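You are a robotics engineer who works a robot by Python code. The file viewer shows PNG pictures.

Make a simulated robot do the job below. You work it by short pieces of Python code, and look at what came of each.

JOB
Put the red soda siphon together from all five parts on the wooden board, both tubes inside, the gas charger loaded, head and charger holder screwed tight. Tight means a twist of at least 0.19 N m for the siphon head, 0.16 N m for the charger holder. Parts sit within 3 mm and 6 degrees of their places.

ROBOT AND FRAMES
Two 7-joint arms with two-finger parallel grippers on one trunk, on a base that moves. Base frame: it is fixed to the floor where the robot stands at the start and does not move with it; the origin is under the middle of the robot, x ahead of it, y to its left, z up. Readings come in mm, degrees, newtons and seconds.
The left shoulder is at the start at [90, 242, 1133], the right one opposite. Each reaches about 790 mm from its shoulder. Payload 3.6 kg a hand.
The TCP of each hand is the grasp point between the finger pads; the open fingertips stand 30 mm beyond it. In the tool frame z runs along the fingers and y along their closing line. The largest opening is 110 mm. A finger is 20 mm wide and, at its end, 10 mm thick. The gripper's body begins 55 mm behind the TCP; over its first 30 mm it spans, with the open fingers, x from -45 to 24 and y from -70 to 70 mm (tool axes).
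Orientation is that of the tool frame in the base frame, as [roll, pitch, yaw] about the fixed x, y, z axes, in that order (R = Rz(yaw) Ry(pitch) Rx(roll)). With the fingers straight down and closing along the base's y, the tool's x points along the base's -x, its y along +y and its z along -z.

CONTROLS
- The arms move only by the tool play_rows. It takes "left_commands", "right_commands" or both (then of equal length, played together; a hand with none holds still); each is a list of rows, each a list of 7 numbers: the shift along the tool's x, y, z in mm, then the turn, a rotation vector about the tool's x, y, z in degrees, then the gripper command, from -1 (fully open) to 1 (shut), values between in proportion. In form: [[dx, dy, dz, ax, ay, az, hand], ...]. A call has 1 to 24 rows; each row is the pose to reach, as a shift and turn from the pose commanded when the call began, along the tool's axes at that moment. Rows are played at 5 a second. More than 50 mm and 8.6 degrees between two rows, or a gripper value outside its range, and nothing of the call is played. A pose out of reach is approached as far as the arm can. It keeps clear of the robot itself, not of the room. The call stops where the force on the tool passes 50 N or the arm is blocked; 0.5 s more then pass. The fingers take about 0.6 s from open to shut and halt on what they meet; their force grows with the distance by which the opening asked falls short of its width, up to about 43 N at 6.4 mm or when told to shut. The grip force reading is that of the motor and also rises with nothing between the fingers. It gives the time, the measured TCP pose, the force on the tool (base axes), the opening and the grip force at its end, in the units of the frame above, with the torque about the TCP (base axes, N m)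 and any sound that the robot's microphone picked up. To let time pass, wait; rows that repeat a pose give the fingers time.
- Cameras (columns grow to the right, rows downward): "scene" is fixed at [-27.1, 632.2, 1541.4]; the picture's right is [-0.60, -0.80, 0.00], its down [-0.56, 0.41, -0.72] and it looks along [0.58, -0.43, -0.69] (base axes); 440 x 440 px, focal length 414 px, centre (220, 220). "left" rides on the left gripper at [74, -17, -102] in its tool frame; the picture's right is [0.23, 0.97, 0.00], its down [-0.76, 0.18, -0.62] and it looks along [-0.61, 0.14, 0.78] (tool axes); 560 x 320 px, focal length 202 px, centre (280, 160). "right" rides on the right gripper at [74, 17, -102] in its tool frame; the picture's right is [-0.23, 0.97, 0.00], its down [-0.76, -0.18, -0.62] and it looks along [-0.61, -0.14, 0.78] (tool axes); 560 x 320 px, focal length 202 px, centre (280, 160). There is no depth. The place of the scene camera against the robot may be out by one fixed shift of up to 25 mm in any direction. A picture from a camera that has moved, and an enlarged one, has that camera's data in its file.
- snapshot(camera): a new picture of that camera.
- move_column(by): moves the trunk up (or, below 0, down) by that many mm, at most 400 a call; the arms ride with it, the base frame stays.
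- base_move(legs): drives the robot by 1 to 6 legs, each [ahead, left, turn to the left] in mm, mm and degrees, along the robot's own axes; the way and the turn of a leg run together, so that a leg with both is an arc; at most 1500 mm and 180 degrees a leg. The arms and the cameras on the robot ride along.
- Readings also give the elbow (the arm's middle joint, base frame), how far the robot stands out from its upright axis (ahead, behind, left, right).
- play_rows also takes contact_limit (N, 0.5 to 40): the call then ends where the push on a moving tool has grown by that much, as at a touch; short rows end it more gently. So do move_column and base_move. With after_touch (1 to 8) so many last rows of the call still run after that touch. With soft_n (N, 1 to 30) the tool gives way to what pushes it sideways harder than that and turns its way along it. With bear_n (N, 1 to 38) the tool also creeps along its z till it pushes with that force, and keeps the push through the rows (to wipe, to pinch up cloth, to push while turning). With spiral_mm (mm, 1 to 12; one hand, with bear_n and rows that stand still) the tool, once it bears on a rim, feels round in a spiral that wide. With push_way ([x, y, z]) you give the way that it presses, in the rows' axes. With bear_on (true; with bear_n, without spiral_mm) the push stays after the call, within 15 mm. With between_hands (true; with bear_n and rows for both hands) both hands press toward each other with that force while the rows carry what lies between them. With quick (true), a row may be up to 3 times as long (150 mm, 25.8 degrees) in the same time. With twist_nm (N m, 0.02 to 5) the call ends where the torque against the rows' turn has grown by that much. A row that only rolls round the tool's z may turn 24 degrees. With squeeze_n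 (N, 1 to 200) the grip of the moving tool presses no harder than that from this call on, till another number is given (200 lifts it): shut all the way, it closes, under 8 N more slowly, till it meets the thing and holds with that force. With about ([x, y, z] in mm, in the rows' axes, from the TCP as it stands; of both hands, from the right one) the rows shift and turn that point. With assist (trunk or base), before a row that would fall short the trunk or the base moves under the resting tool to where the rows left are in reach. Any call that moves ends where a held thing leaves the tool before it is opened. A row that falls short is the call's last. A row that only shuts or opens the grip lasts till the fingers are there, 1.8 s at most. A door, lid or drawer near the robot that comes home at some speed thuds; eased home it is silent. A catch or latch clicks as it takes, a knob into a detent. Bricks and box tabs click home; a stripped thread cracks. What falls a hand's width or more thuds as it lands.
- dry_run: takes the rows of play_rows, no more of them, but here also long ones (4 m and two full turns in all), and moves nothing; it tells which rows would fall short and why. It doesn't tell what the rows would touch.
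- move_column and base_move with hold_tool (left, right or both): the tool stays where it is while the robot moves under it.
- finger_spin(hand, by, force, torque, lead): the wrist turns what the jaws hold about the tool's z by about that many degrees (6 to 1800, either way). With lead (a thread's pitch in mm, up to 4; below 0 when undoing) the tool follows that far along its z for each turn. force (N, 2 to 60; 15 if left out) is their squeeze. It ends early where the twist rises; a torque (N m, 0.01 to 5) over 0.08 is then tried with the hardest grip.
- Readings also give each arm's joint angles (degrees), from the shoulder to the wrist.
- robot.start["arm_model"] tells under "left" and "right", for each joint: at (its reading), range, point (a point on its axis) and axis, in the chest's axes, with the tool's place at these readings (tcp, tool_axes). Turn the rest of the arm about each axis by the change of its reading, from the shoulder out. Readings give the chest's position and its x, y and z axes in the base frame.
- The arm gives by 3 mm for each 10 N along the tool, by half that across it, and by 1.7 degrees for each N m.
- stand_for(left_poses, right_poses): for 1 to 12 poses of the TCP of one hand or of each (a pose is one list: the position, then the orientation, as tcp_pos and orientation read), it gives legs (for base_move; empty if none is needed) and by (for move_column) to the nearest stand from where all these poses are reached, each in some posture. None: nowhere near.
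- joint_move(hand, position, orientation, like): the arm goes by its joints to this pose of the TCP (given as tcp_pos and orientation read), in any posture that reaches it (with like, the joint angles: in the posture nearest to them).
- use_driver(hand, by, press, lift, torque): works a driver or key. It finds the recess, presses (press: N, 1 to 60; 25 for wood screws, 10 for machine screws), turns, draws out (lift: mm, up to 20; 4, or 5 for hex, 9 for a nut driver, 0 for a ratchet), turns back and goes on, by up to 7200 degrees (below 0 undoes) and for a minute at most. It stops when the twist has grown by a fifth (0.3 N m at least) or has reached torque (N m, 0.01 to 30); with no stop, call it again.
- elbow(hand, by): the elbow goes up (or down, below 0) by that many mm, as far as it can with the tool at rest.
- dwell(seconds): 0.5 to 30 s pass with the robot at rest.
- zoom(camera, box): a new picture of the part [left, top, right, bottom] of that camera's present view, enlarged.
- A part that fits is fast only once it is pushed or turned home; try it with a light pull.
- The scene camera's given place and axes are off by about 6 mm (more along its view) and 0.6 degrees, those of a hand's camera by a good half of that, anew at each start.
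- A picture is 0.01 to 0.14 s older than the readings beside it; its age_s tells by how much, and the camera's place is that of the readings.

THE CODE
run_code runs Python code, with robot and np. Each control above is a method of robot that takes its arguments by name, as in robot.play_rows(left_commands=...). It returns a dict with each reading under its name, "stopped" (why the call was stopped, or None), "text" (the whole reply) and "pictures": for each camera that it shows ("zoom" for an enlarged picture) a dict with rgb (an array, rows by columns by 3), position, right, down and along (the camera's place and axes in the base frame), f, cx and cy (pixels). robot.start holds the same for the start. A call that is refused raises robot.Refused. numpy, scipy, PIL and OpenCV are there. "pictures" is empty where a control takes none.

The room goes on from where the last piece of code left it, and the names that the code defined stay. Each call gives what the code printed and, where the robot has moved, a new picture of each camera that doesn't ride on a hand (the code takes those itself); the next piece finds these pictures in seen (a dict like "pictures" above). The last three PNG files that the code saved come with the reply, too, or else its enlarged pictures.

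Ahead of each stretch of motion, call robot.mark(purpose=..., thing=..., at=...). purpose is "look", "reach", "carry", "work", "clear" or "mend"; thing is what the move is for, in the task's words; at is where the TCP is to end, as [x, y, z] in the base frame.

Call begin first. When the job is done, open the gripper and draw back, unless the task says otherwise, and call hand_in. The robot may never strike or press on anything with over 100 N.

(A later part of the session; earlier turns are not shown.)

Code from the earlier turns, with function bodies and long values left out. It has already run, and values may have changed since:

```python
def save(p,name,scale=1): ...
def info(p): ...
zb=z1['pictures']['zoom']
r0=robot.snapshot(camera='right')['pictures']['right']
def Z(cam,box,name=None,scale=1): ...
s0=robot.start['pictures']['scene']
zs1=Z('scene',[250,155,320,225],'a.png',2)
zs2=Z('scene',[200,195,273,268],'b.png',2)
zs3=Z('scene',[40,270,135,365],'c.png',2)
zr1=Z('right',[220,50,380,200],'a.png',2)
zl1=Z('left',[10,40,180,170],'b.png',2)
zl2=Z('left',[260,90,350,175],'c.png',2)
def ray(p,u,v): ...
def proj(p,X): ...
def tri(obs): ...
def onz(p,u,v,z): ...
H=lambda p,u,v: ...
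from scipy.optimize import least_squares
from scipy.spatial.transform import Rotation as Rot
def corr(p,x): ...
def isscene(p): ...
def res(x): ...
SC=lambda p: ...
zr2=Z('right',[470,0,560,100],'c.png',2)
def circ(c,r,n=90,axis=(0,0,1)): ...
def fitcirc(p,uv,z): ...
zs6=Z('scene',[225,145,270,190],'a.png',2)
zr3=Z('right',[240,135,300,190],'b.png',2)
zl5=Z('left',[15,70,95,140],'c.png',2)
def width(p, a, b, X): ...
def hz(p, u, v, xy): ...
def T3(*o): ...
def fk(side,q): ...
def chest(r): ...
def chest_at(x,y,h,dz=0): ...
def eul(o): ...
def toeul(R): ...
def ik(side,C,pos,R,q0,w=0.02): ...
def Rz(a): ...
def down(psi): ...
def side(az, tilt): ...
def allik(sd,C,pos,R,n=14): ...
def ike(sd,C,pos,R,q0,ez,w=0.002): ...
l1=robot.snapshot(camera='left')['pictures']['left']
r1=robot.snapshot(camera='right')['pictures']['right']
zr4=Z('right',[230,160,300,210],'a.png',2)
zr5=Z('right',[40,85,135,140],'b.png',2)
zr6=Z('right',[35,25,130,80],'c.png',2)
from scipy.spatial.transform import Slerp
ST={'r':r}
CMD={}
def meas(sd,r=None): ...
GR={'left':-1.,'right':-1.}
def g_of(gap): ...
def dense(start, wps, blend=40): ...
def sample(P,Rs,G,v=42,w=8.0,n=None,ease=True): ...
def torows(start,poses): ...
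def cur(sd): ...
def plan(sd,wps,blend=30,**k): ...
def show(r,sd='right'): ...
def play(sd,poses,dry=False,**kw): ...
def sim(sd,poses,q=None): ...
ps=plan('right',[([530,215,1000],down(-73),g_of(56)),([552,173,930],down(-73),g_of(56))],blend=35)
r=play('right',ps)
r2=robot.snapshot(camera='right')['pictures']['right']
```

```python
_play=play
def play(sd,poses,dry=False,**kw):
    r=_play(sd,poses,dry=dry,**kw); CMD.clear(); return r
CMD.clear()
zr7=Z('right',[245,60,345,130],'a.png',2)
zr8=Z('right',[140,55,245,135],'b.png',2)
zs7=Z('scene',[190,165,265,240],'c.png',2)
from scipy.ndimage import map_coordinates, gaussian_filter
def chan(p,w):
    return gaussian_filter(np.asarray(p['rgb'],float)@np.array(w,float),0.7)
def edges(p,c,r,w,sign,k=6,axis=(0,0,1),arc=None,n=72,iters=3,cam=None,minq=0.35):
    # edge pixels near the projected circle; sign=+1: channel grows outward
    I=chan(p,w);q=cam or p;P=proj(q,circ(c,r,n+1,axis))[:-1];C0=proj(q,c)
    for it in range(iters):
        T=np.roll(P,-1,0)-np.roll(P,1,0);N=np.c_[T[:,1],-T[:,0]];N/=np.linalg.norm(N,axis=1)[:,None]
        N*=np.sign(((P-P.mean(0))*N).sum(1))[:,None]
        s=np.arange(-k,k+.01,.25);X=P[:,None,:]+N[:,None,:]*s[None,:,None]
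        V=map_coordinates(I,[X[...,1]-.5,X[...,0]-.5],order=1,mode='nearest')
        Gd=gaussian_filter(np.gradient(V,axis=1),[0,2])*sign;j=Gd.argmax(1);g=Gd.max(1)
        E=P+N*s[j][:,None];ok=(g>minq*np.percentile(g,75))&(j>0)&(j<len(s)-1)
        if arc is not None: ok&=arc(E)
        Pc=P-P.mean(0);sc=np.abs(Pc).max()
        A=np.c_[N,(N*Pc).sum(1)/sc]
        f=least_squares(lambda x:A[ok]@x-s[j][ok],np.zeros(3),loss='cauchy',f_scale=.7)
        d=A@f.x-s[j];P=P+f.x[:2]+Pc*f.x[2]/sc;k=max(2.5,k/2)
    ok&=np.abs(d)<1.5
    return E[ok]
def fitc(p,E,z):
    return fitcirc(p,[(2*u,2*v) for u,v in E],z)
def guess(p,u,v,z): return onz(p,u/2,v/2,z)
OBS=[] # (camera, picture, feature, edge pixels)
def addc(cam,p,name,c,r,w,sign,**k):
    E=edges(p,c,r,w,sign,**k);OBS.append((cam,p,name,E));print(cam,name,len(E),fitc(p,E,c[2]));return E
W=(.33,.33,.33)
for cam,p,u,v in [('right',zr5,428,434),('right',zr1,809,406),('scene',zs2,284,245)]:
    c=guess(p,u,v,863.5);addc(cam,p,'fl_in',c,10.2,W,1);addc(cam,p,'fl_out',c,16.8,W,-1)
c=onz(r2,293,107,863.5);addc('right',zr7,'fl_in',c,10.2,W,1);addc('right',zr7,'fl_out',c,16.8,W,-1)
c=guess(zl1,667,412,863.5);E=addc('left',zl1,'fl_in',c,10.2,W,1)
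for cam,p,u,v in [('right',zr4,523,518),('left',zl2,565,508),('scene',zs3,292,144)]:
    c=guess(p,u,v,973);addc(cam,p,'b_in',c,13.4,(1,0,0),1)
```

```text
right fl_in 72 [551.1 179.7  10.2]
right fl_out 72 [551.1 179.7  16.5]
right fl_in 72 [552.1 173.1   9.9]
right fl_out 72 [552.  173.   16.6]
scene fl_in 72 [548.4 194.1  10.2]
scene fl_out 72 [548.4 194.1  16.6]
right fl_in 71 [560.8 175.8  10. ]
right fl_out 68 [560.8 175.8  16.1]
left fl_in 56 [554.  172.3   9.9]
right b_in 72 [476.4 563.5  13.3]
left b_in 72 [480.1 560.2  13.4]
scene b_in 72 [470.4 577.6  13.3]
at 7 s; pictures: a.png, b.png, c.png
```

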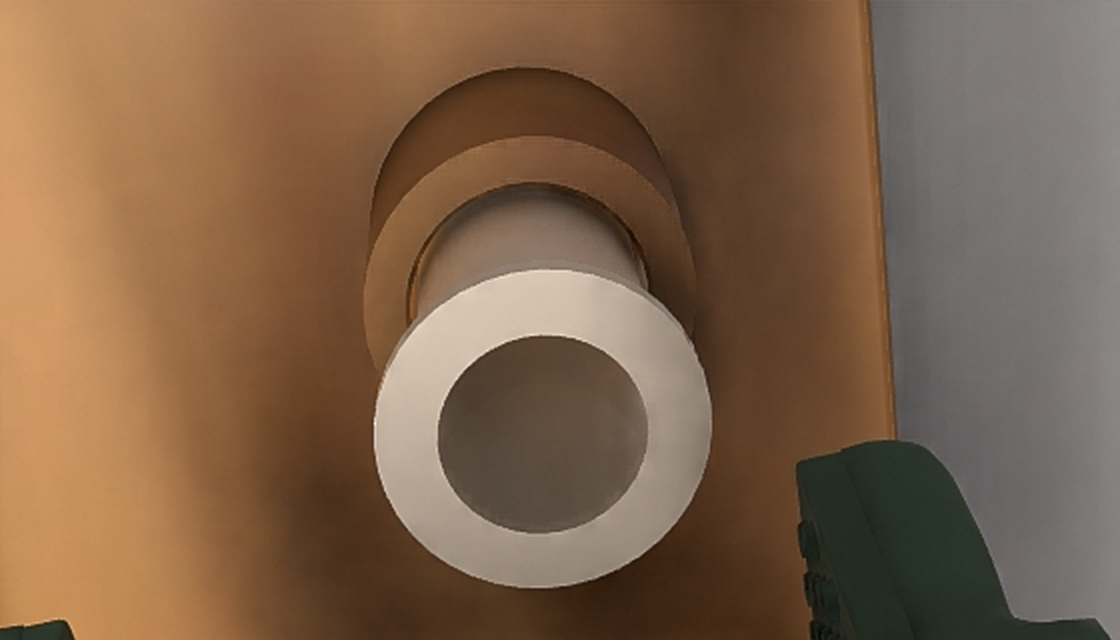

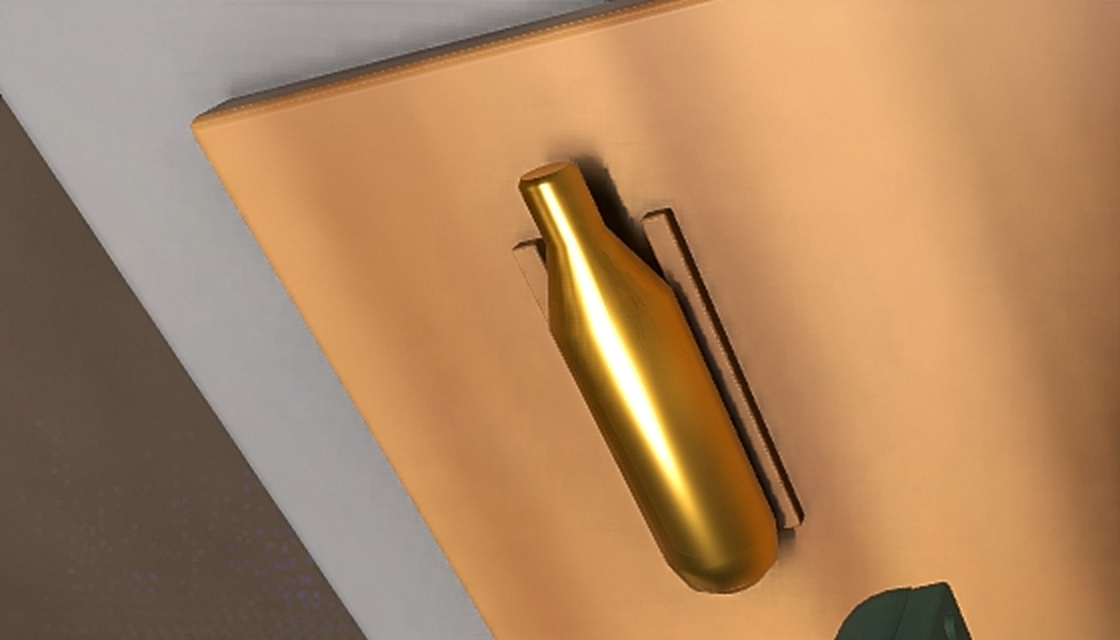

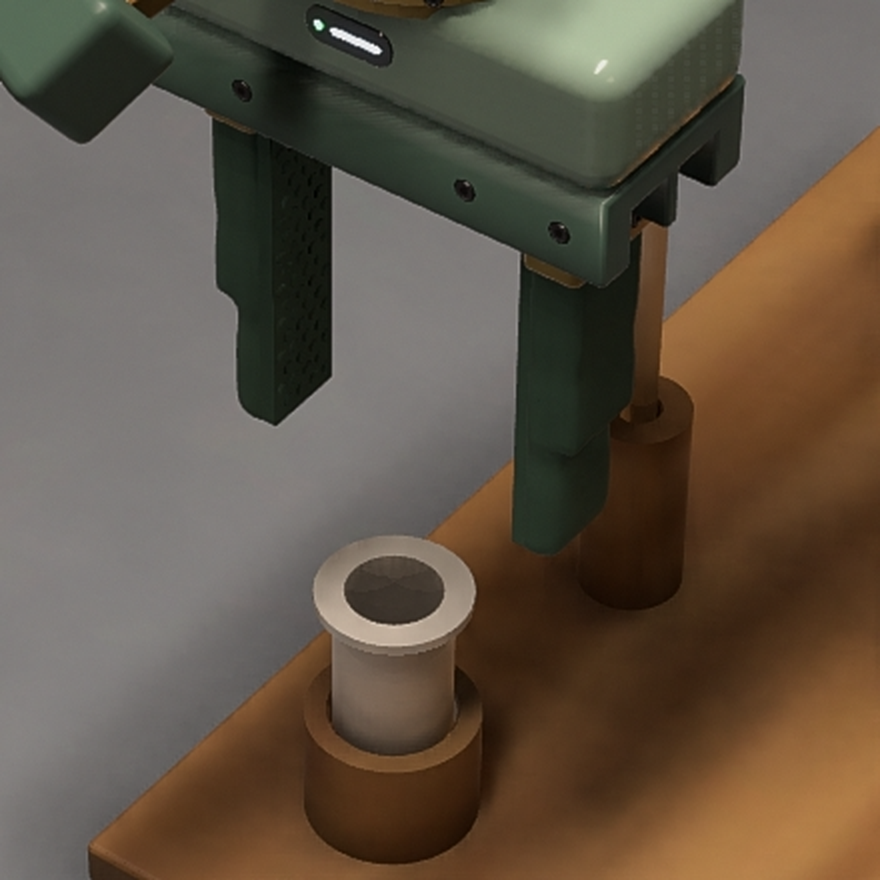

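```python
PT=[] # (camera, picture, name, u, v) in picture pixels
def addp(cam,p,name,u,v,s=2): PT.append((cam,p,name,u/s,v/s))
for cam,p,u,v in [('right',zr1,777,46),('left',zl1,688,27),('right',zr6,720,146),('right',zr8,194,124),('scene',zb,451,820)]: addp(cam,p,'c_nl',u,v)
for cam,p,u,v in [('right',zr5,1009,514),('right',r2,651,51),('scene',zs7,90,843),('scene',zb,48,593)]: addp(cam,p,'c_fl',u,v)
for cam,p,u,v in [('right',zr1,241,338),('scene',zb,831,375)]: addp(cam,p,'c_nr',u,v)
for cam,p,u,v in [('left',zl5,572,561)]: addp(cam,p,'c_fr',u,v)
for cam,p,u,v in [('right',zr6,700,474),('right',zr8,545,173),('scene',zs2,603,759)]: addp(cam,p,'ch_tip',u,v)
for cam,p,u,v in [('scene',zs1,428,273),('right',zr3,480,410),('left',zl5,312,392)]: addp(cam,p,'head_top',u,v)
for cam,p,u,v in [('scene',zs1,262,180),('right',zr3,577,552),('left',zl5,428,548)]: addp(cam,p,'sock_top',u,v)
for cam,p,u,v in [('scene',zs1,328,636),('right',zr3,860,45),('left',zl5,628,206)]: addp(cam,p,'hold_top',u,v)
for cam,p,u,v in [('scene',zs6,434,172),('left',zl1,254,582)]: addp(cam,p,'ris_top',u,v)
FG=[] # (camera, picture, tcp, R, sx, sy, gap, u, v)
p0r,R0r=meas('right',robot.start);p2r,R2r=meas('right')
FG+=[('right',r0,p0r,R0r,1,-1,110,413/2,272/2),('right',zr1,p0r,R0r,1,1,110,824/2,224/2),('right',zr1,p0r,R0r,1,-1,110,162/2,365/2),('right',zr1,p0r,R0r,-1,-1,110,207/2,449/2),('right',zr1,p0r,R0r,-1,1,110,822/2,328/2),
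     ('right',zr7,p2r,R2r,1,1,56,797/2,463/2),('right',zr8,p2r,R2r,1,-1,56,946/2,583/2),
     ('scene',zs7,p2r,R2r,1,1,56,275/2,425/2),('scene',zs7,p2r,R2r,-1,1,56,331/2,377/2),('scene',zs7,p2r,R2r,1,-1,56,513/2,540/2)]
def cc(p,x):
    q={k:p[k] for k in ('f','cx','cy','rgb')};B=np.c_[p['right'],p['down'],p['along']]
    U,_,Vt=np.linalg.svd(B);B=U@Vt
    B2=B@Rot.from_rotvec(np.radians(x[3:6])).as_matrix()
    q['position']=np.array(p['position'])+B@x[:3];q['right'],q['down'],q['along']=B2.T
    return q
def backz(q,E,z):
    D=np.array(q['along'])+np.outer((E[:,0]-q['cx'])/q['f'],q['right'])+np.outer((E[:,1]-q['cy'])/q['f'],q['down'])
    t=(z-q['position'][2])/D[:,2];return q['position']+D*t[:,None],t
PAR={'left':np.zeros(6),'right':np.zeros(6),'scene':np.zeros(6),'fing':np.array([10,0,30.]),
 'fl':np.array([558,174,856.]),'fl_r':np.array([10.2,16.8]),'b':np.array([480,560,970.]),'b_r':np.array([13.4]),
 'c_nl':np.array([397,177,793.]),'c_fl':np.array([590,235,793.]),'c_nr':np.array([480,-120,793.]),'c_fr':np.array([680,-60,793.]),
 'ch_tip':np.array([447,178,802.]),'head_top':np.array([580,-49,855.]),'sock_top':np.array([622,-39,858.]),'hold_top':np.array([512,43,850.]),'ris_top':np.array([580,86,985.])}
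CIR={'fl_in':('fl','fl_r',0),'fl_out':('fl','fl_r',1),'b_in':('b','b_r',0)}
EXTRA=[]
def BA(verbose=True):
    keys=list(PAR);sz=np.cumsum([0]+[len(PAR[k]) for k in keys])
    un=lambda x:{k:x[sz[i]:sz[i+1]] for i,k in enumerate(keys)}
    def rs(x,det=False):
        P=un(x);out=[]
        for cam,p,name,E in OBS:
            c,rk,ri=CIR[name];q=cc(p,P[cam]);X,t=backz(q,E,P[c][2])
            e=np.hypot(X[:,0]-P[c][0],X[:,1]-P[c][1])-P[rk][ri];sig=0.15+0.0005*t
            out.append((cam+' '+name,e/sig*np.sqrt(5/len(E)),np.sqrt((e**2).mean())))
        for cam,p,name,u,v in PT:
            q=cc(p,P[cam]);d=np.linalg.norm(P[name]-q['position']);e=(proj(q,P[name])-[u,v])/q['f']*d
            out.append((cam+' '+name,e/np.hypot(0.3+0.0006*d,d/q['f']*0.8),np.linalg.norm(e)))
        for cam,p,tp,R,sx,sy,gap,u,v in FG:
            X=tp+R@[sx*P['fing'][0],sy*(gap/2+P['fing'][1]),P['fing'][2]];q=cc(p,P[cam]);d=np.linalg.norm(X-q['position']);e=(proj(q,X)-[u,v])/q['f']*d
            out.append((cam+' finger',e/(0.4+0.0006*d),np.linalg.norm(e)))
        pri=np.r_[P['left'][:3]/2.5,P['left'][3:]/.3,P['right'][:3]/2.5,P['right'][3:]/.3,P['scene'][:3]/15,P['scene'][3:]/.5,(P['fing']-[10,0,30])/[1,1,1]]
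        zz=np.array([P[k][2] for k in ('c_nl','c_fl','c_nr','c_fr')]);pri=np.r_[pri,(zz-zz.mean())/.2]
        for f in EXTRA: pri=np.r_[pri,f(P)]
        if det: return out
        return np.r_[np.concatenate([o[1] for o in out]),pri]
    s=least_squares(rs,np.concatenate([PAR[k] for k in keys]),loss='soft_l1',f_scale=1.5)
    PAR.update(un(s.x.copy()));sd=un(np.sqrt(np.diag(np.linalg.pinv(s.jac.T@s.jac))))
    if verbose:
        for k in keys: print(k,np.array2string(PAR[k],precision=2),'+-',np.array2string(sd[k],precision=1))
        print([(o[0],round(float(o[2]),1)) for o in rs(s.x,True)])
BA()
```

```text
left [-0.62 -1.21  2.81  0.1   0.35 -0.27] +- [1.5 1.7 1.7 0.2 0.2 0.1]
right [-1.11 -1.38  2.6  -0.23 -0.24  0.19] +- [0.4 0.8 1.2 0.1 0.1 0. ]
scene [ 5.44 -8.73 11.47  0.01  0.33  0.37] +- [4.4 3.2 3.2 0.2 0.3 0.2]
fing [ 9.15  0.49 29.04] +- [0.2 0.3 1.1]
fl [559.65 171.62 854.49] +- [0.2 0.4 1.3]
fl_r [10.3  16.81] +- [0.1 0.1]
b [477.13 560.78 973.06] +- [2.1 0.8 2.4]
b_r [13.25] +- [0.1]
c_nl [398.06 176.28 790.29] +- [0.4 0.4 1.4]
c_fl [588.73 230.3  790.32] +- [0.7 0.6 1.4]
c_nr [ 485.14 -127.75  790.32] +- [1.1 1.2 1.4]
c_fr [676.99 -73.95 790.31] +- [1.3 1.6 1.4]
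ch_tip [450.18 176.51 800.67] +- [0.4 0.5 1.4]
head_top [586.52 -56.2  848.63] +- [1.3 1.1 1.9]
sock_top [630.04 -46.34 850.87] +- [1.4 1.1 1.9]
hold_top [515.11  39.35 846.86] +- [0.8 0.7 1.6]
ris_top [582.59  85.56 984.08] +- [7.1 7.3 6.6]
[('right fl_in', 0.1), ('right fl_out', 0.1), ('right fl_in', 0.2), ('right fl_out', 0.2), ('scene fl_in', 0.2), ('scene fl_out', 0.2), ('right fl_in', 0.1), ('right fl_out', 0.1), ('left fl_in', 0.3), ('right b_in', 0.0), ('left b_in', 0.0), ('scene b_in', 0.1), ('right c_nl', 1.6), ('left c_nl', 1.1), ('right c_nl', 0.7), ('right c_nl', 0.4), ('scene c_nl', 0.9), ('right c_fl', 0.3), ('right c_fl', 0.5), ('scene c_fl', 1.1), ('scene c_fl', 1.1), ('right c_nr', 0.5), ('scene c_nr', 0.8), ('left c_fr', 0.0), ('right ch_tip', 0.4), ('right ch_tip', 0.3), ('scene ch_tip', 0.6), ('scene head_top', 0.9), ('right head_top', 0.1), ('left head_top', 0.2), ('scene sock_top', 0.7), ('right sock_top', 0.1), ('left sock_top', 0.5), ('scene hold_top', 0.6), ('right hold_top', 0.3), ('left hold_top', 0.3), ('scene ris_top', 0.3), ('left ris_top', 0.3), ('right finger', 0.3), ('right finger', 0.8), ('right finger', 0.3), ('right finger', 0.1), ('right finger', 0.6), ('right finger', 1.1), ('right finger', 0.6), ('scene finger', 1.0), ('scene finger', 0.9), ('scene finger', 0.7)]
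at 7 s; pictures: none, as the robot has not moved
```

```python
K=lambda cam,p:cc(p,PAR[cam])
for z in (778,781):
  print(z,'base S',fitcirc(K('scene',zs3),[(330,770),(380,812),(460,832),(550,817),(630,762),(680,690),(684,620)],z),
  'L',fitcirc(K('left',zl2),[(403,185),(418,138),(460,100),(520,84),(575,98),(615,140)],z),
  'R',fitcirc(K('right',zr2),[(1110,216),(1040,252),(970,310),(920,375),(905,430),(915,468)],z))
print('board thickness', onz(K('right',zr5),1009/2,514/2,790.3), hz(K('right',zr5),1040,487,(588.7,230.3)))
C=chest(ST['r']);q0=np.array(ST['r']['left_joint angles'])
RL=side(10,15)
for qs in ([85,18,-115,104,140,72,92],[85,18,-115,104,0,-72,-48]):
    qf,e,el=ike('left',C,np.array([470,559,860]),RL,np.array(qs,float),1030);print('final',qf.round(0),e,el)
    qt,e,el=ike('left',C,np.array([350,538,930]),RL,qf,1060);print('pre',qt.round(0),e,el)
    for t in np.linspace(0,1,11):
        p,R,P=fk('left',q0+(qt-q0)*t);print('  ',(C[1]@p+C[0]).round(0),'z axis',(C[1]@R[:,2]).round(1),'elbow',(C[1]@P[3]+C[0]).round(0),'wrist',(C[1]@P[5]+C[0]).round(0))
```

```text
778 base S [484.2 560.   39.8] L [480.7 562.9  40.4] R [481.7 566.3  39.5]
781 base S [482.3 560.2  39.7] L [479.3 562.3  40.1] R [480.3 562.9  39.2]
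board thickness [589.  230.3 790.3] (np.float64(779.300000000018), np.float64(0.14240785577044496))
final [  84.   19. -113.  103.  141.   70.   88.] 1.0530458695328501e-05 [ 108.9  718.6 1030. ]
pre [  89.   32. -116.  136.  134.   93.   73.] 7.719692601494173e-05 [  53.3  758.8 1060. ]
   [ -31.  800. 1192.] z axis [-0.  0. -1.] elbow [ 173.  618. 1287.] wrist [ -31.  800. 1382.]
   [ -80.  808. 1249.] z axis [-0.1  0.3 -0.9] elbow [ 167.  638. 1275.] wrist [ -57.  744. 1426.]
   [-110.  794. 1322.] z axis [-0.3  0.6 -0.7] elbow [ 161.  656. 1261.] wrist [ -48.  679. 1460.]
   [-109.  761. 1403.] z axis [-0.5  0.8 -0.4] elbow [ 156.  673. 1244.] wrist [  -9.  616. 1475.]
   [ -65.  712. 1475.] z axis [-0.6  0.8  0.1] elbow [ 151.  688. 1224.] wrist [  51.  561. 1464.]
   [  24.  656. 1518.] z axis [-0.5  0.7  0.5] elbow [ 145.  703. 1200.] wrist [ 121.  522. 1425.]
   [ 145.  606. 1510.] z axis [-0.2  0.6  0.8] elbow [ 136.  717. 1174.] wrist [ 185.  499. 1358.]
   [ 272.  568. 1436.] z axis [0.2 0.4 0.9] elbow [ 123.  730. 1145.] wrist [ 229.  490. 1268.]
   [ 368.  548. 1299.] z axis [0.7 0.3 0.7] elbow [ 105.  741. 1115.] wrist [ 243.  492. 1167.]
   [ 401.  540. 1118.] z axis [0.9 0.2 0.3] elbow [  82.  751. 1086.] wrist [ 223.  499. 1066.]
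   [350. 538. 930.] z axis [ 1.   0.2 -0.3] elbow [  53.  759. 1060.] wrist [169. 506. 979.]
final [  84.   19. -113.  103.   -1.  -70.  -53.] 1.4722032291052145e-05 [ 108.9  718.6 1030. ]
pre [  89.   32. -116.  136.    9.  -93.  -52.] 6.934536806866847e-05 [  53.3  758.8 1060. ]
   [ -31.  800. 1192.] z axis [-0.  0. -1.] elbow [ 173.  618. 1287.] wrist [ -31.  800. 1382.]
   [-143.  751. 1257.] z axis [-0.5  0.  -0.9] elbow [ 167.  638. 1275.] wrist [ -57.  744. 1426.]
   [-202.  665. 1350.] z axis [-0.8 -0.1 -0.6] elbow [ 161.  656. 1261.] wrist [ -48.  679. 1460.]
   [-188.  557. 1445.] z axis [-0.9 -0.3 -0.2] elbow [ 156.  673. 1244.] wrist [  -9.  616. 1475.]
   [ -98.  454. 1513.] z axis [-0.8 -0.6  0.3] elbow [ 151.  688. 1224.] wrist [  51.  561. 1464.]
   [  47.  379. 1526.] z axis [-0.4 -0.7  0.5] elbow [ 145.  703. 1200.] wrist [ 121.  522. 1425.]
   [ 207.  349. 1472.] z axis [ 0.1 -0.8  0.6] elbow [ 136.  717. 1174.] wrist [ 185.  499. 1358.]
   [ 339.  363. 1357.] z axis [ 0.6 -0.7  0.5] elbow [ 123.  730. 1145.] wrist [ 229.  490. 1268.]
   [ 411.  412. 1207.] z axis [ 0.9 -0.4  0.2] elbow [ 105.  741. 1115.] wrist [ 243.  492. 1167.]
   [ 411.  477. 1054.] z axis [ 1.  -0.1 -0.1] elbow [  82.  751. 1086.] wrist [ 223.  499. 1066.]
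   [350. 538. 930.] z axis [ 1.   0.2 -0.3] elbow [  53.  759. 1060.] wrist [169. 506. 979.]
at 7 s; pictures: none, as the robot has not moved
```

```python
for nm,R in [('cam on top',side(10,15)),('cam under',side(10,15)@Rz(180)),('cam under az-10',side(-10,15)@Rz(180))]:
    ps=plan('left',[([360,540,930],R),([470,559,880],R)],blend=20,n=24)
    print(nm);play('left',ps,dry=True)
for qs in ([85,18,-115,104,140,72,-92],[60,18,-85,104,0,-60,100]):
    RL=side(10,15)@Rz(180)
    qt,e,el=ike('left',C,np.array([350,538,950]),RL,np.array(qs,float),980);print('pre',qt.round(0),e,el)
    for t in np.linspace(0,1,11):
        p,R,P=fk('left',q0+(qt-q0)*t);print('  ',(C[1]@p+C[0]).round(0),'z axis',(C[1]@R[:,2]).round(1),'elbow',(C[1]@P[3]+C[0]).round(0),'wrist',(C[1]@P[5]+C[0]).round(0))
```

```text
cam on top
24 rows: left hand would fall short: row 14, 15, 16, 17, 18, 19, 20, 21, 22, 23, 24 (row 14: joint 2, 3, 4 at its end (1 is at the shoulder); short by 15.0 mm and 4.0 degrees; another posture of the arm reaches the last pose; with assist the robot looks for a place from which the rows are in reach)
cam under
24 rows: left hand would fall short: row 5, 6, 7, 8, 9, 10, 11, 12, 13, 14, 15, 16, 17, 18, 19, 20, 21, 22, 23, 24 (row 5: joint 2, 6 at its end (1 is at the shoulder); short by 29.0 mm and 4.0 degrees; another posture of the arm reaches the last pose; with assist the robot looks for a place from which the rows are in reach)
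cam under az-10
24 rows: left hand would fall short: row 5, 6, 7, 8, 9, 10, 11, 12, 13, 14, 15, 16, 17, 18, 19, 20, 21, 22, 23, 24 (row 5: joint 2, 6 at its end (1 is at the shoulder); short by 25.0 mm and 4.0 degrees; another posture of the arm reaches the last pose; with assist the robot looks for a place from which the rows are in reach)
pre [  66.   37.  -90.  139.  139.   86. -128.] 0.00010298825983187383 [  2.8 742.2 980.1]
   [ -31.  800. 1192.] z axis [-0.  0. -1.] elbow [ 173.  618. 1287.] wrist [ -31.  800. 1382.]
   [ -77.  815. 1228.] z axis [-0.1  0.3 -1. ] elbow [ 169.  645. 1263.] wrist [ -53.  761. 1408.]
   [-108.  816. 1282.] z axis [-0.3  0.5 -0.8] elbow [ 164.  668. 1237.] wrist [ -45.  716. 1431.]
   [-112.  803. 1350.] z axis [-0.5  0.7 -0.5] elbow [ 157.  688. 1208.] wrist [ -11.  671. 1443.]
   [ -75.  780. 1418.] z axis [-0.6  0.8 -0.1] elbow [ 148.  706. 1176.] wrist [  43.  632. 1436.]
   [   4.  749. 1465.] z axis [-0.5  0.8  0.3] elbow [ 136.  720. 1143.] wrist [ 106.  600. 1404.]
   [ 118.  714. 1469.] z axis [-0.3  0.7  0.6] elbow [ 120.  731. 1107.] wrist [ 166.  576. 1347.]
   [ 241.  679. 1411.] z axis [0.2 0.6 0.8] elbow [  99.  739. 1072.] wrist [ 209.  558. 1269.]
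   [ 342.  640. 1291.] z axis [0.6 0.5 0.6] elbow [  73.  743. 1037.] wrist [ 227.  542. 1176.]
   [ 385.  594. 1126.] z axis [0.9 0.4 0.2] elbow [  40.  744. 1006.] wrist [ 213.  525. 1082.]
   [350. 538. 950.] z axis [ 1.   0.2 -0.3] elbow [  3. 742. 980.] wrist [169. 506. 999.]
pre [ 66.  37. -90. 139.   9. -86. 102.] 7.493386052663391e-05 [  2.8 742.1 980. ]
   [ -31.  800. 1192.] z axis [-0.  0. -1.] elbow [ 173.  618. 1287.] wrist [ -31.  800. 1382.]
   [-138.  759. 1239.] z axis [-0.4 -0.  -0.9] elbow [ 169.  645. 1263.] wrist [ -53.  761. 1408.]
   [-197.  691. 1320.] z axis [-0.8 -0.1 -0.6] elbow [ 164.  668. 1237.] wrist [ -45.  716. 1431.]
   [-189.  611. 1416.] z axis [-0.9 -0.3 -0.1] elbow [ 157.  688. 1208.] wrist [ -11.  672. 1443.]
   [-110.  536. 1496.] z axis [-0.8 -0.5  0.3] elbow [ 148.  706. 1176.] wrist [  43.  632. 1436.]
   [  24.  484. 1530.] z axis [-0.4 -0.6  0.7] elbow [ 136.  720. 1142.] wrist [ 106.  600. 1404.]
   [ 177.  460. 1497.] z axis [ 0.1 -0.6  0.8] elbow [ 120.  731. 1107.] wrist [ 166.  576. 1347.]
   [ 311.  463. 1398.] z axis [ 0.5 -0.5  0.7] elbow [  99.  739. 1071.] wrist [ 209.  558. 1269.]
   [ 391.  485. 1252.] z axis [ 0.9 -0.3  0.4] elbow [  73.  743. 1037.] wrist [ 227.  542. 1176.]
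   [ 403.  513. 1092.] z axis [ 1.  -0.1  0.1] elbow [  40.  744. 1006.] wrist [ 213.  525. 1082.]
   [350. 538. 950.] z axis [ 1.   0.2 -0.3] elbow [  3. 742. 980.] wrist [169. 506. 999.]
at 7 s; pictures: scene
```

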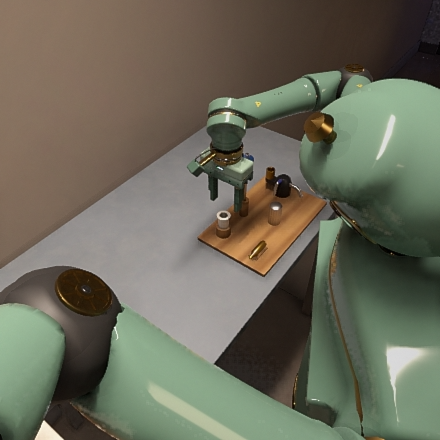

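```python
Re=side(-5,25);pe=np.array([300,625,1040.])
qt,e,el=ike('left',C,pe,Re,np.array([89,32,-116,136,134,93,73.]),1060);print(qt.round(0),e,el)
robot.mark(purpose='reach',thing='red bottle (to steady it)',at=pe.tolist())
try:
    r=robot.joint_move(hand='left',position=pe.tolist(),orientation=toeul(Re).tolist(),like=qt.tolist());ST['r']=r;show(r,('left','right'))
    l2=robot.snapshot(camera='left')['pictures']['left']; save(l2,'a.png',2)
except robot.Refused as ex: print('refused',ex)
```

```text
[ 146.   51. -147.  142.  164.   34.  106.] 11.098113740558231 [ -83.   760.4 1263. ]
stopped: None | t 13.3
left [300.8, 624.8, 1039.7] [-179.5, -64.8, -5.8] F [0.1, -0.1, -1.2] T [0.01, 0.0, 0.0] gap 110.0 0.1 q [-21.7, 142.2, 19.1, 142.3, 144.7, 35.6, 134.2] el [-58.0, 718.4, 1331.0]
right [549.6, 173.8, 927.6] [-179.8, -0.2, 106.7] F [0.5, 0.6, 0.1] T [0.03, -0.03, 0.03] gap 56.0 0.0 q [112.2, 88.7, -103.9, 130.0, -125.0, 106.0, -58.9] el [476.4, -106.5, 1132.0]
at 13 s; pictures: scene, a.png
```

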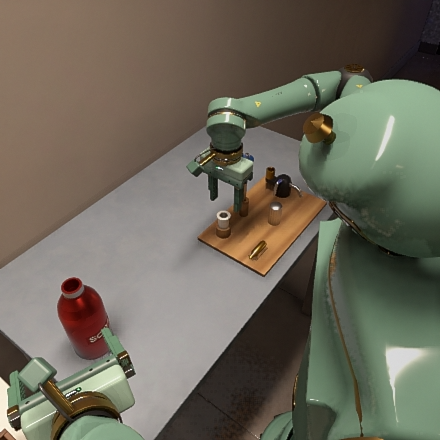

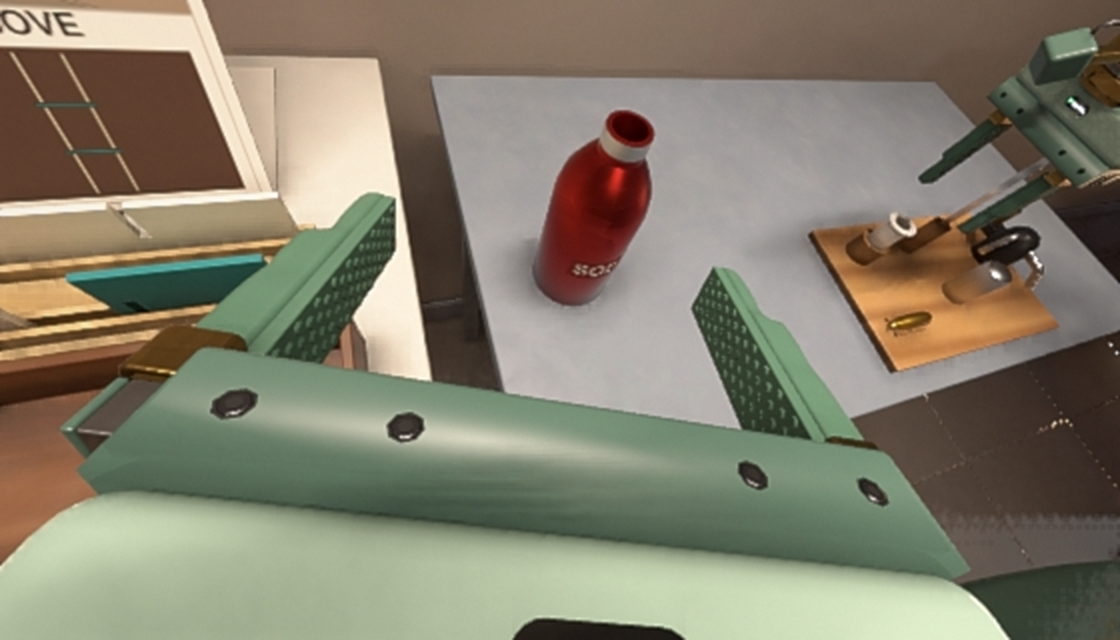

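```python
zl6=Z('left',[270,45,360,105],'a.png',2)
c=onz(K('left',l2),314.5,64.5,972);addc('left',zl6,'b_in',onz(l2,314.5,64.5,972),13.4,(1,0,0),1)
p2l,R2l=meas('left')
FG+=[('left',l2,p2l,R2l,1,-1,110,394/2,200/2),('left',l2,p2l,R2l,1,1,110,713/2,269/2),('left',l2,p2l,R2l,-1,1,110,693/2,307/2),('left',l2,p2l,R2l,-1,-1,110,395/2,248/2)]
addp('left',l2,'c_nl',895,367);addp('left',l2,'c_fl',809,233)
BA()
RL=side(10,15)
ps=plan('left',[([370,542,900],RL),([466,558.5,858],RL)],blend=20);play('left',ps,dry=True)
C=chest(ST['r']);q0=np.array(ST['r']['left_joint angles'])
for pre in ([350,538,930],[360,560,970]):
    qt,e,el=ike('left',C,np.array(pre),RL,np.array([89,32,-116,136,134,93,73.]),1080);print('pre',qt.round(0),e,el)
    for t in np.linspace(0,1,11):
        p,R,P=fk('left',q0+(qt-q0)*t);print('  ',(C[1]@p+C[0]).round(0),'z axis',(C[1]@R[:,2]).round(1),'elbow',(C[1]@P[3]+C[0]).round(0),'wrist',(C[1]@P[5]+C[0]).round(0))
```

```text
left b_in 72 [480.8 560.9  13.6]
left [-0.66  0.52  3.58  0.18  0.27 -0.17] +- [0.4 0.5 0.7 0.1 0.1 0.1]
right [-1.52 -0.66  1.62 -0.2  -0.2   0.19] +- [0.3 0.4 0.5 0.1 0.1 0. ]
scene [  4.97 -10.66   9.03  -0.07   0.36   0.39] +- [4.2 3.1 2.3 0.2 0.2 0.2]
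fing [ 9.08  0.99 28.09] +- [0.2 0.3 0.6]
fl [559.41 171.69 855.55] +- [0.2 0.4 0.5]
fl_r [10.29 16.82] +- [0.1 0.1]
b [479.57 561.24 971.89] +- [0.6 0.2 0.8]
b_r [13.38] +- [0.1]
c_nl [397.93 176.39 791.51] +- [0.3 0.4 0.7]
c_fl [588.34 230.51 791.53] +- [0.7 0.6 0.7]
c_nr [ 484.62 -127.64  791.53] +- [1.  1.1 0.7]
c_fr [675.79 -73.4  791.53] +- [1.2 1.3 0.7]
ch_tip [449.92 176.59 801.8 ] +- [0.4 0.5 0.8]
head_top [586.3  -56.25 849.31] +- [1.1 1.  1.3]
sock_top [629.72 -46.32 851.65] +- [1.2 1.  1.3]
hold_top [515.1   39.29 847.45] +- [0.8 0.7 1.1]
ris_top [584.92  83.2  982.7 ] +- [6.8 7.1 6.2]
[('right fl_in', 0.1), ('right fl_out', 0.1), ('right fl_in', 0.2), ('right fl_out', 0.2), ('scene fl_in', 0.2), ('scene fl_out', 0.2), ('right fl_in', 0.1), ('right fl_out', 0.1), ('left fl_in', 0.4), ('right b_in', 0.2), ('left b_in', 0.2), ('scene b_in', 0.1), ('left b_in', 0.1), ('right c_nl', 1.8), ('left c_nl', 1.2), ('right c_nl', 0.8), ('right c_nl', 0.4), ('scene c_nl', 1.1), ('right c_fl', 0.2), ('right c_fl', 0.3), ('scene c_fl', 1.1), ('scene c_fl', 1.1), ('right c_nr', 0.5), ('scene c_nr', 0.7), ('left c_fr', 0.0), ('right ch_tip', 0.3), ('right ch_tip', 0.2), ('scene ch_tip', 0.4), ('scene head_top', 0.7), ('right head_top', 0.1), ('left head_top', 0.3), ('scene sock_top', 0.9), ('right sock_top', 0.3), ('left sock_top', 0.9), ('scene hold_top', 0.4), ('right hold_top', 0.4), ('left hold_top', 0.3), ('scene ris_top', 0.5), ('left ris_top', 0.5), ('left c_nl', 6.1), ('left c_fl', 2.0), ('right finger', 0.2), ('right finger', 1.4), ('right finger', 0.4), ('right finger', 0.2), ('right finger', 1.3), ('right finger', 0.4), ('right finger', 0.5), ('scene finger', 0.7), ('scene finger', 0.9), ('scene finger', 0.6), ('left finger', 0.4), ('left finger', 1.0), ('left finger',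 1.6), ('left finger', 0.1)]
9 rows: left hand would fall short: row 4, 5, 6, 7, 8, 9 (row 4: joint 1, 2 at its end (1 is at the shoulder); short by 19.0 mm and 2.0 degrees; another posture of the arm reaches the last pose; with assist the robot looks for a place from which the rows are in reach)
pre [  94.   29. -120.  136.  133.   95.   77.] 1.4382828315021711e-05 [  68.6  758.2 1080. ]
   [ 300.  626. 1040.] z axis [ 0.9 -0.1 -0.4] elbow [ -56.  721. 1329.] wrist [ 128.  641. 1121.]
   [ 263.  722. 1073.] z axis [ 0.9  0.2 -0.3] elbow [-133.  723. 1314.] wrist [  84.  685. 1126.]
   [ 214.  790. 1083.] z axis [ 0.9  0.4 -0.2] elbow [-195.  722. 1276.] wrist [  45.  710. 1114.]
   [ 176.  827. 1068.] z axis [ 0.8  0.6 -0.1] elbow [-235.  722. 1221.] wrist [  21.  718. 1086.]
   [ 164.  836. 1034.] z axis [ 0.8  0.7 -0.1] elbow [-248.  727. 1158.] wrist [  21.  712. 1052.]
   [183. 819. 997.] z axis [ 0.7  0.7 -0.1] elbow [-233.  737. 1099.] wrist [  42.  693. 1021.]
   [225. 779. 968.] z axis [ 0.8  0.6 -0.2] elbow [-193.  750. 1052.] wrist [  78.  663. 1000.]
   [274. 721. 952.] z axis [ 0.8  0.5 -0.2] elbow [-135.  762. 1025.] wrist [116. 623. 990.]
   [317. 652. 946.] z axis [ 0.9  0.4 -0.2] elbow [ -66.  770. 1021.] wrist [147. 578. 987.]
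   [342. 586. 940.] z axis [ 0.9  0.3 -0.2] elbow [   4.  770. 1041.] wrist [164. 536. 985.]
   [350. 538. 930.] z axis [ 1.   0.2 -0.3] elbow [  69.  758. 1080.] wrist [169. 506. 979.]
pre [  92.   37. -108.  138.  144.   87.   71.] 3.990247226153158e-05 [  34.6  771.4 1080. ]
   [ 300.  626. 1040.] z axis [ 0.9 -0.1 -0.4] elbow [ -56.  721. 1329.] wrist [ 128.  641. 1121.]
   [ 266.  716. 1075.] z axis [ 0.9  0.2 -0.3] elbow [-130.  721. 1317.] wrist [  88.  681. 1130.]
   [ 222.  780. 1090.] z axis [ 0.9  0.4 -0.2] elbow [-190.  720. 1283.] wrist [  50.  706. 1123.]
   [ 186.  819. 1083.] z axis [ 0.8  0.5 -0.1] elbow [-231.  720. 1233.] wrist [  27.  716. 1102.]
   [ 171.  833. 1058.] z axis [ 0.8  0.6 -0.1] elbow [-248.  725. 1176.] wrist [  23.  715. 1074.]
   [ 183.  824. 1028.] z axis [ 0.8  0.6 -0.1] elbow [-240.  734. 1119.] wrist [  39.  702. 1048.]
   [ 219.  794. 1002.] z axis [ 0.8  0.6 -0.1] elbow [-208.  748. 1072.] wrist [  70.  679. 1028.]
   [267. 745. 987.] z axis [ 0.8  0.5 -0.2] elbow [-157.  762. 1043.] wrist [ 108.  647. 1019.]
   [312. 683. 981.] z axis [ 0.9  0.4 -0.2] elbow [ -95.  773. 1034.] wrist [ 142.  607. 1018.]
   [344. 617. 978.] z axis [ 0.9  0.3 -0.2] elbow [ -29.  777. 1047.] wrist [ 166.  565. 1020.]
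   [360. 560. 970.] z axis [ 1.   0.2 -0.3] elbow [  35.  771. 1080.] wrist [ 179.  528. 1019.]
at 13 s; pictures: scene, a.png
```

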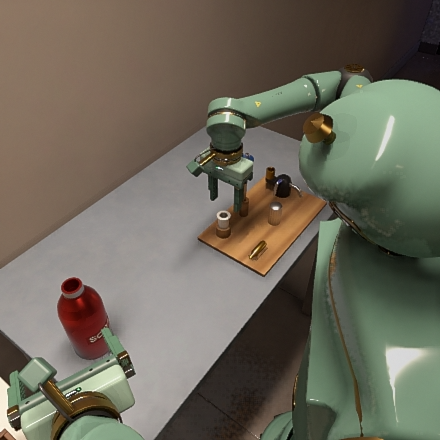

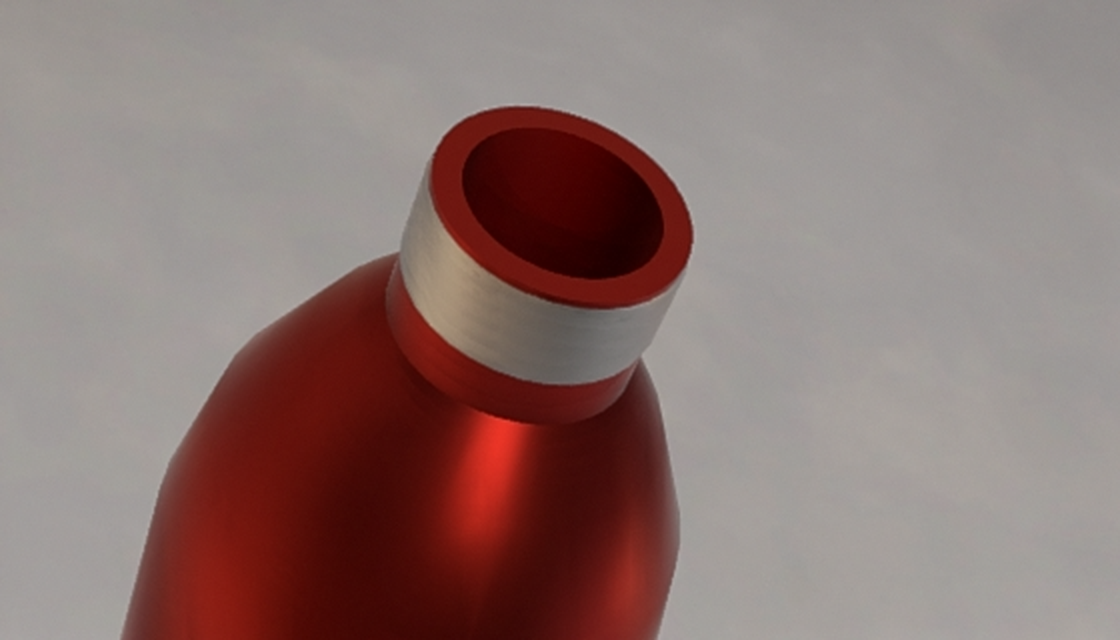

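```python
pe=np.array([355,548,955.])
qt,e,el=ike('left',C,pe,RL,np.array([92,37,-108,138,144,87,71.]),1080);print(qt.round(0),e,el);assert e<.5
robot.mark(purpose='mend',thing='red bottle (left arm posture for the side grip)',at=pe.tolist())
try:
    r=robot.joint_move(hand='left',position=pe.tolist(),orientation=toeul(RL).tolist(),like=qt.tolist());ST['r']=r;show(r,('left','right'))
    l3=robot.snapshot(camera='left')['pictures']['left']; save(l3,'a.png',2)
    B=PAR['b'].copy();dirh=np.array([np.cos(np.radians(10)),np.sin(np.radians(10)),0])
    PL=np.r_[B[:2],858]-12*dirh
    ps=plan('left',[(PL-75*RL[:,2],RL),(PL,RL)],blend=20,v=25);play('left',ps,dry=True)
except robot.Refused as ex: print('refused',ex)
```

```text
[  93.   33. -113.  138.  140.   91.   73.] 2.3158314159513227e-05 [  49.6  766.2 1080. ]
stopped: None | t 17.3
left [353.1, 547.5, 955.5] [-179.7, -75.1, 9.7] F [0.6, -0.5, -0.1] T [0.01, -0.02, -0.01] gap 110.0 0.0 q [94.2, 33.1, -115.1, 137.9, 139.0, 90.9, 74.4] el [52.9, 767.0, 1086.8]
right [549.6, 173.8, 927.5] [-179.8, -0.2, 106.7] F [0.4, -0.4, -1.0] T [-0.01, 0.01, -0.01] gap 56.0 0.0 q [112.3, 88.6, -104.3, 129.9, -125.0, 105.7, -58.8] el [478.0, -108.0, 1133.0]
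9 rows: every row is in reach
at 17 s; pictures: scene, a.png
```

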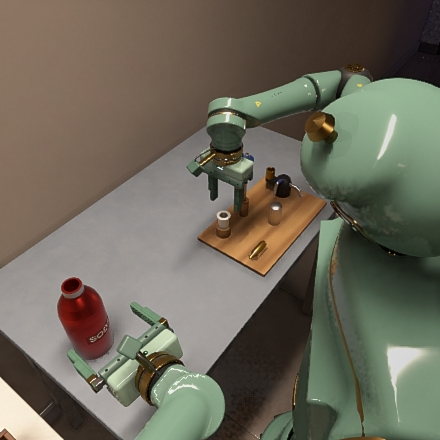

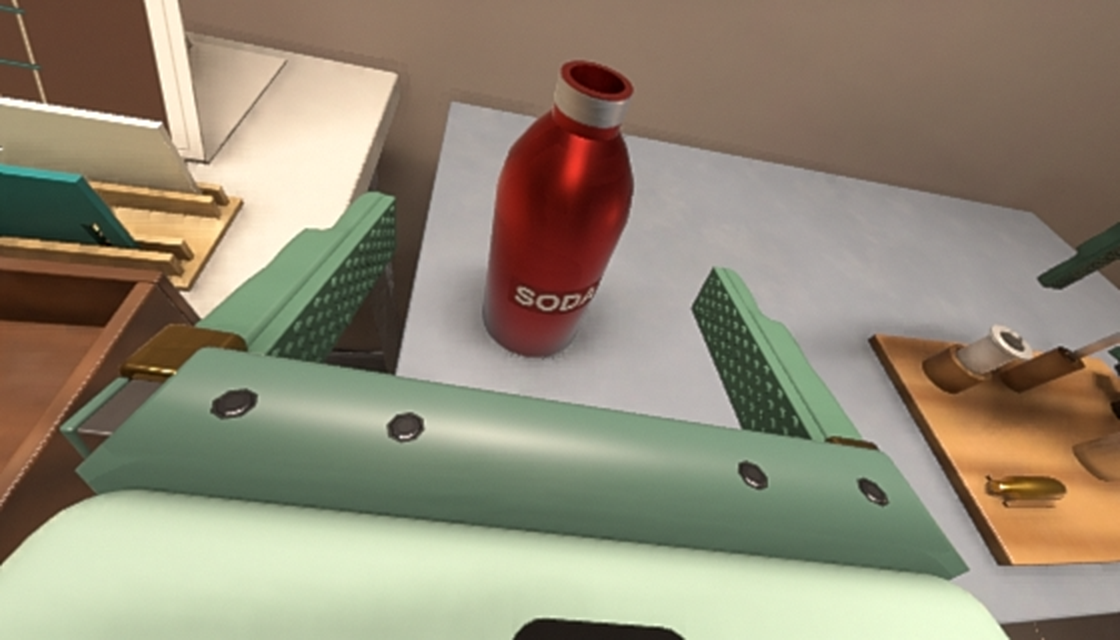

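```python
zl7=Z('left',[255,20,345,75],'a.png',2)
addc('left',zl7,'b_in',onz(l3,297.5,39.5,972),13.4,(1,0,0),1)
BA(False);B=PAR['b'].copy();print(B,PAR['fl'])
PL=np.r_[B[:2],858]-12*dirh
robot.mark(purpose='reach',thing='red bottle (to steady it)',at=PL.tolist())
ps=plan('left',[(PL-75*RL[:,2],RL),(PL,RL)],blend=20,v=25);r=play('left',ps)
l4=robot.snapshot(camera='left')['pictures']['left']; save(l4,'b.png',2)
pl,Rl=meas('left');print('bottle in left tool frame',Rl.T@(np.r_[B[:2],pl[2]]-pl))
```

```text
left b_in 72 [480.6 562.8  13.6]
[480.6 561.3 970.2] [559.6 171.3 854.5]
stopped: None | t 19.5
left [471.2, 559.8, 857.8] [179.7, -75.2, 10.1] F [-0.7, 0.3, 0.0] T [0.01, -0.06, -0.04] gap 110.0 0.0 q [84.2, 18.6, -114.0, 102.8, 140.2, 69.7, 89.8] el [112.4, 720.0, 1031.5]
left joints allow a turn about the tool's z of: [290.0, -170.0]
bottle in left tool frame [2.4 0.1 9.2]
at 19 s; pictures: scene, a.png, b.png
```

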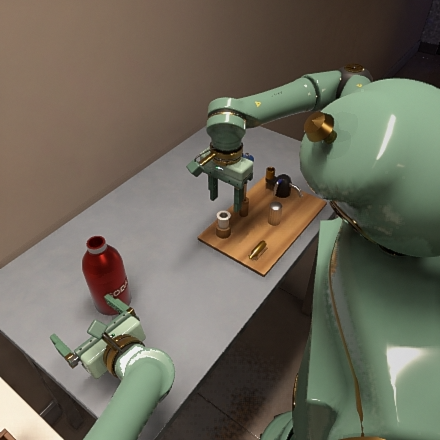

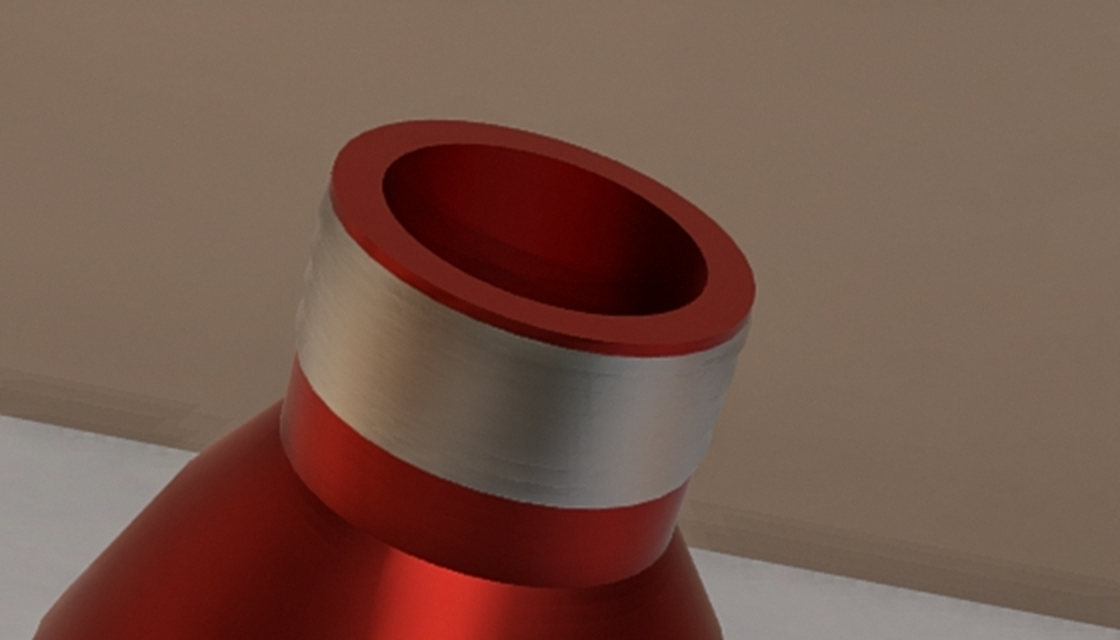

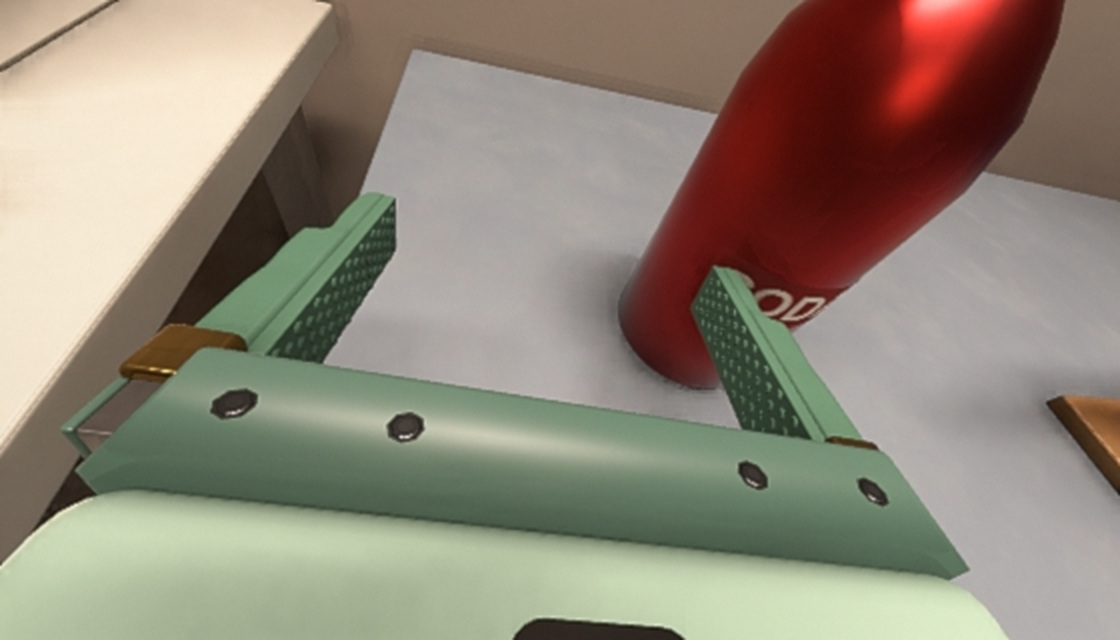

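```python
for p,R,g in ps: print(p.round(1),toeul(R).round(1),g)
print(r['text'])
zs8=Z('scene',[40,225,180,365],'a.png',2)
zs9=Z('scene',[70,225,135,290],'b.png',2)
l5=robot.snapshot(camera='left')['pictures']['left']; save(l5,'c.png',2)
print(onz(K('scene',s0),96,244,971))
```

```text
[358.9 547.4 945.2] [-179.7  -75.1    9.7] -1.0000000000000002
[369.6 547.2 926.5] [-179.8  -75.1    9.8] -1.0000000000000002
[380.2 547.  907.7] [-179.9  -75.     9.9] -1.0000000000000002
[391.2 546.9 889.3] [-180.  -75.   10.] -1.0000000000000002
[407.6 548.6 875.6] [-180.  -75.   10.] -1.0000000000000002
[427.8 552.  869.1] [180. -75.  10.] -1.0000000000000002
[448.2 555.7 863.6] [180. -75.  10.] -1.0000000000000002
[462.6 558.2 859.7] [180. -75.  10.] -1.0000000000000002
[468.7 559.3 858. ] [180. -75.  10.] -1.0000000000000002
time_s: 19.5
left_tcp_pos: [471.2, 559.8, 857.8]
left_orientation: [179.7, -75.2, 10.1]
left_wrist_force: [-0.7, 0.3, 0.0]
left_ft_torque: [0.01, -0.06, -0.04]
left_finger_gap: 110.0
left_finger_force: 0.0
left_joint angles: [84.2, 18.6, -114.0, 102.8, 140.2, 69.7, 89.8]
left_elbow: [112.4, 720.0, 1031.5]
right_tcp_pos: [549.6, 173.8, 927.6]
right_orientation: [-179.8, -0.2, 106.9]
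right_wrist_force: [-0.2, 0.6, -0.1]
right_ft_torque: [-0.02, -0.01, 0.01]
right_finger_gap: 56.0
right_finger_force: 0.0
right_joint angles: [112.3, 88.6, -104.2, 130.0, -125.0, 105.7, -58.8]
right_elbow: [478.0, -108.0, 1133.0]
left joints allow a turn about the tool's z of: [290.0, -170.0]
trunk travel left (down, up): [-250.0, 513.0]
robot x, y, heading: [25.5, 232.1, 40.1]
stands out: [610.0, 291.0, 381.0, 619.0]
chest position: [80.8, 278.1, 1136.7]
chest axes: [[0.7498, 0.6319, -0.1961], [-0.6444, 0.7647, 0.0001], [0.15, 0.1263, 0.9806]]
[543.8 486.3 971. ]
at 19 s; pictures: a.png, b.png, c.png
```

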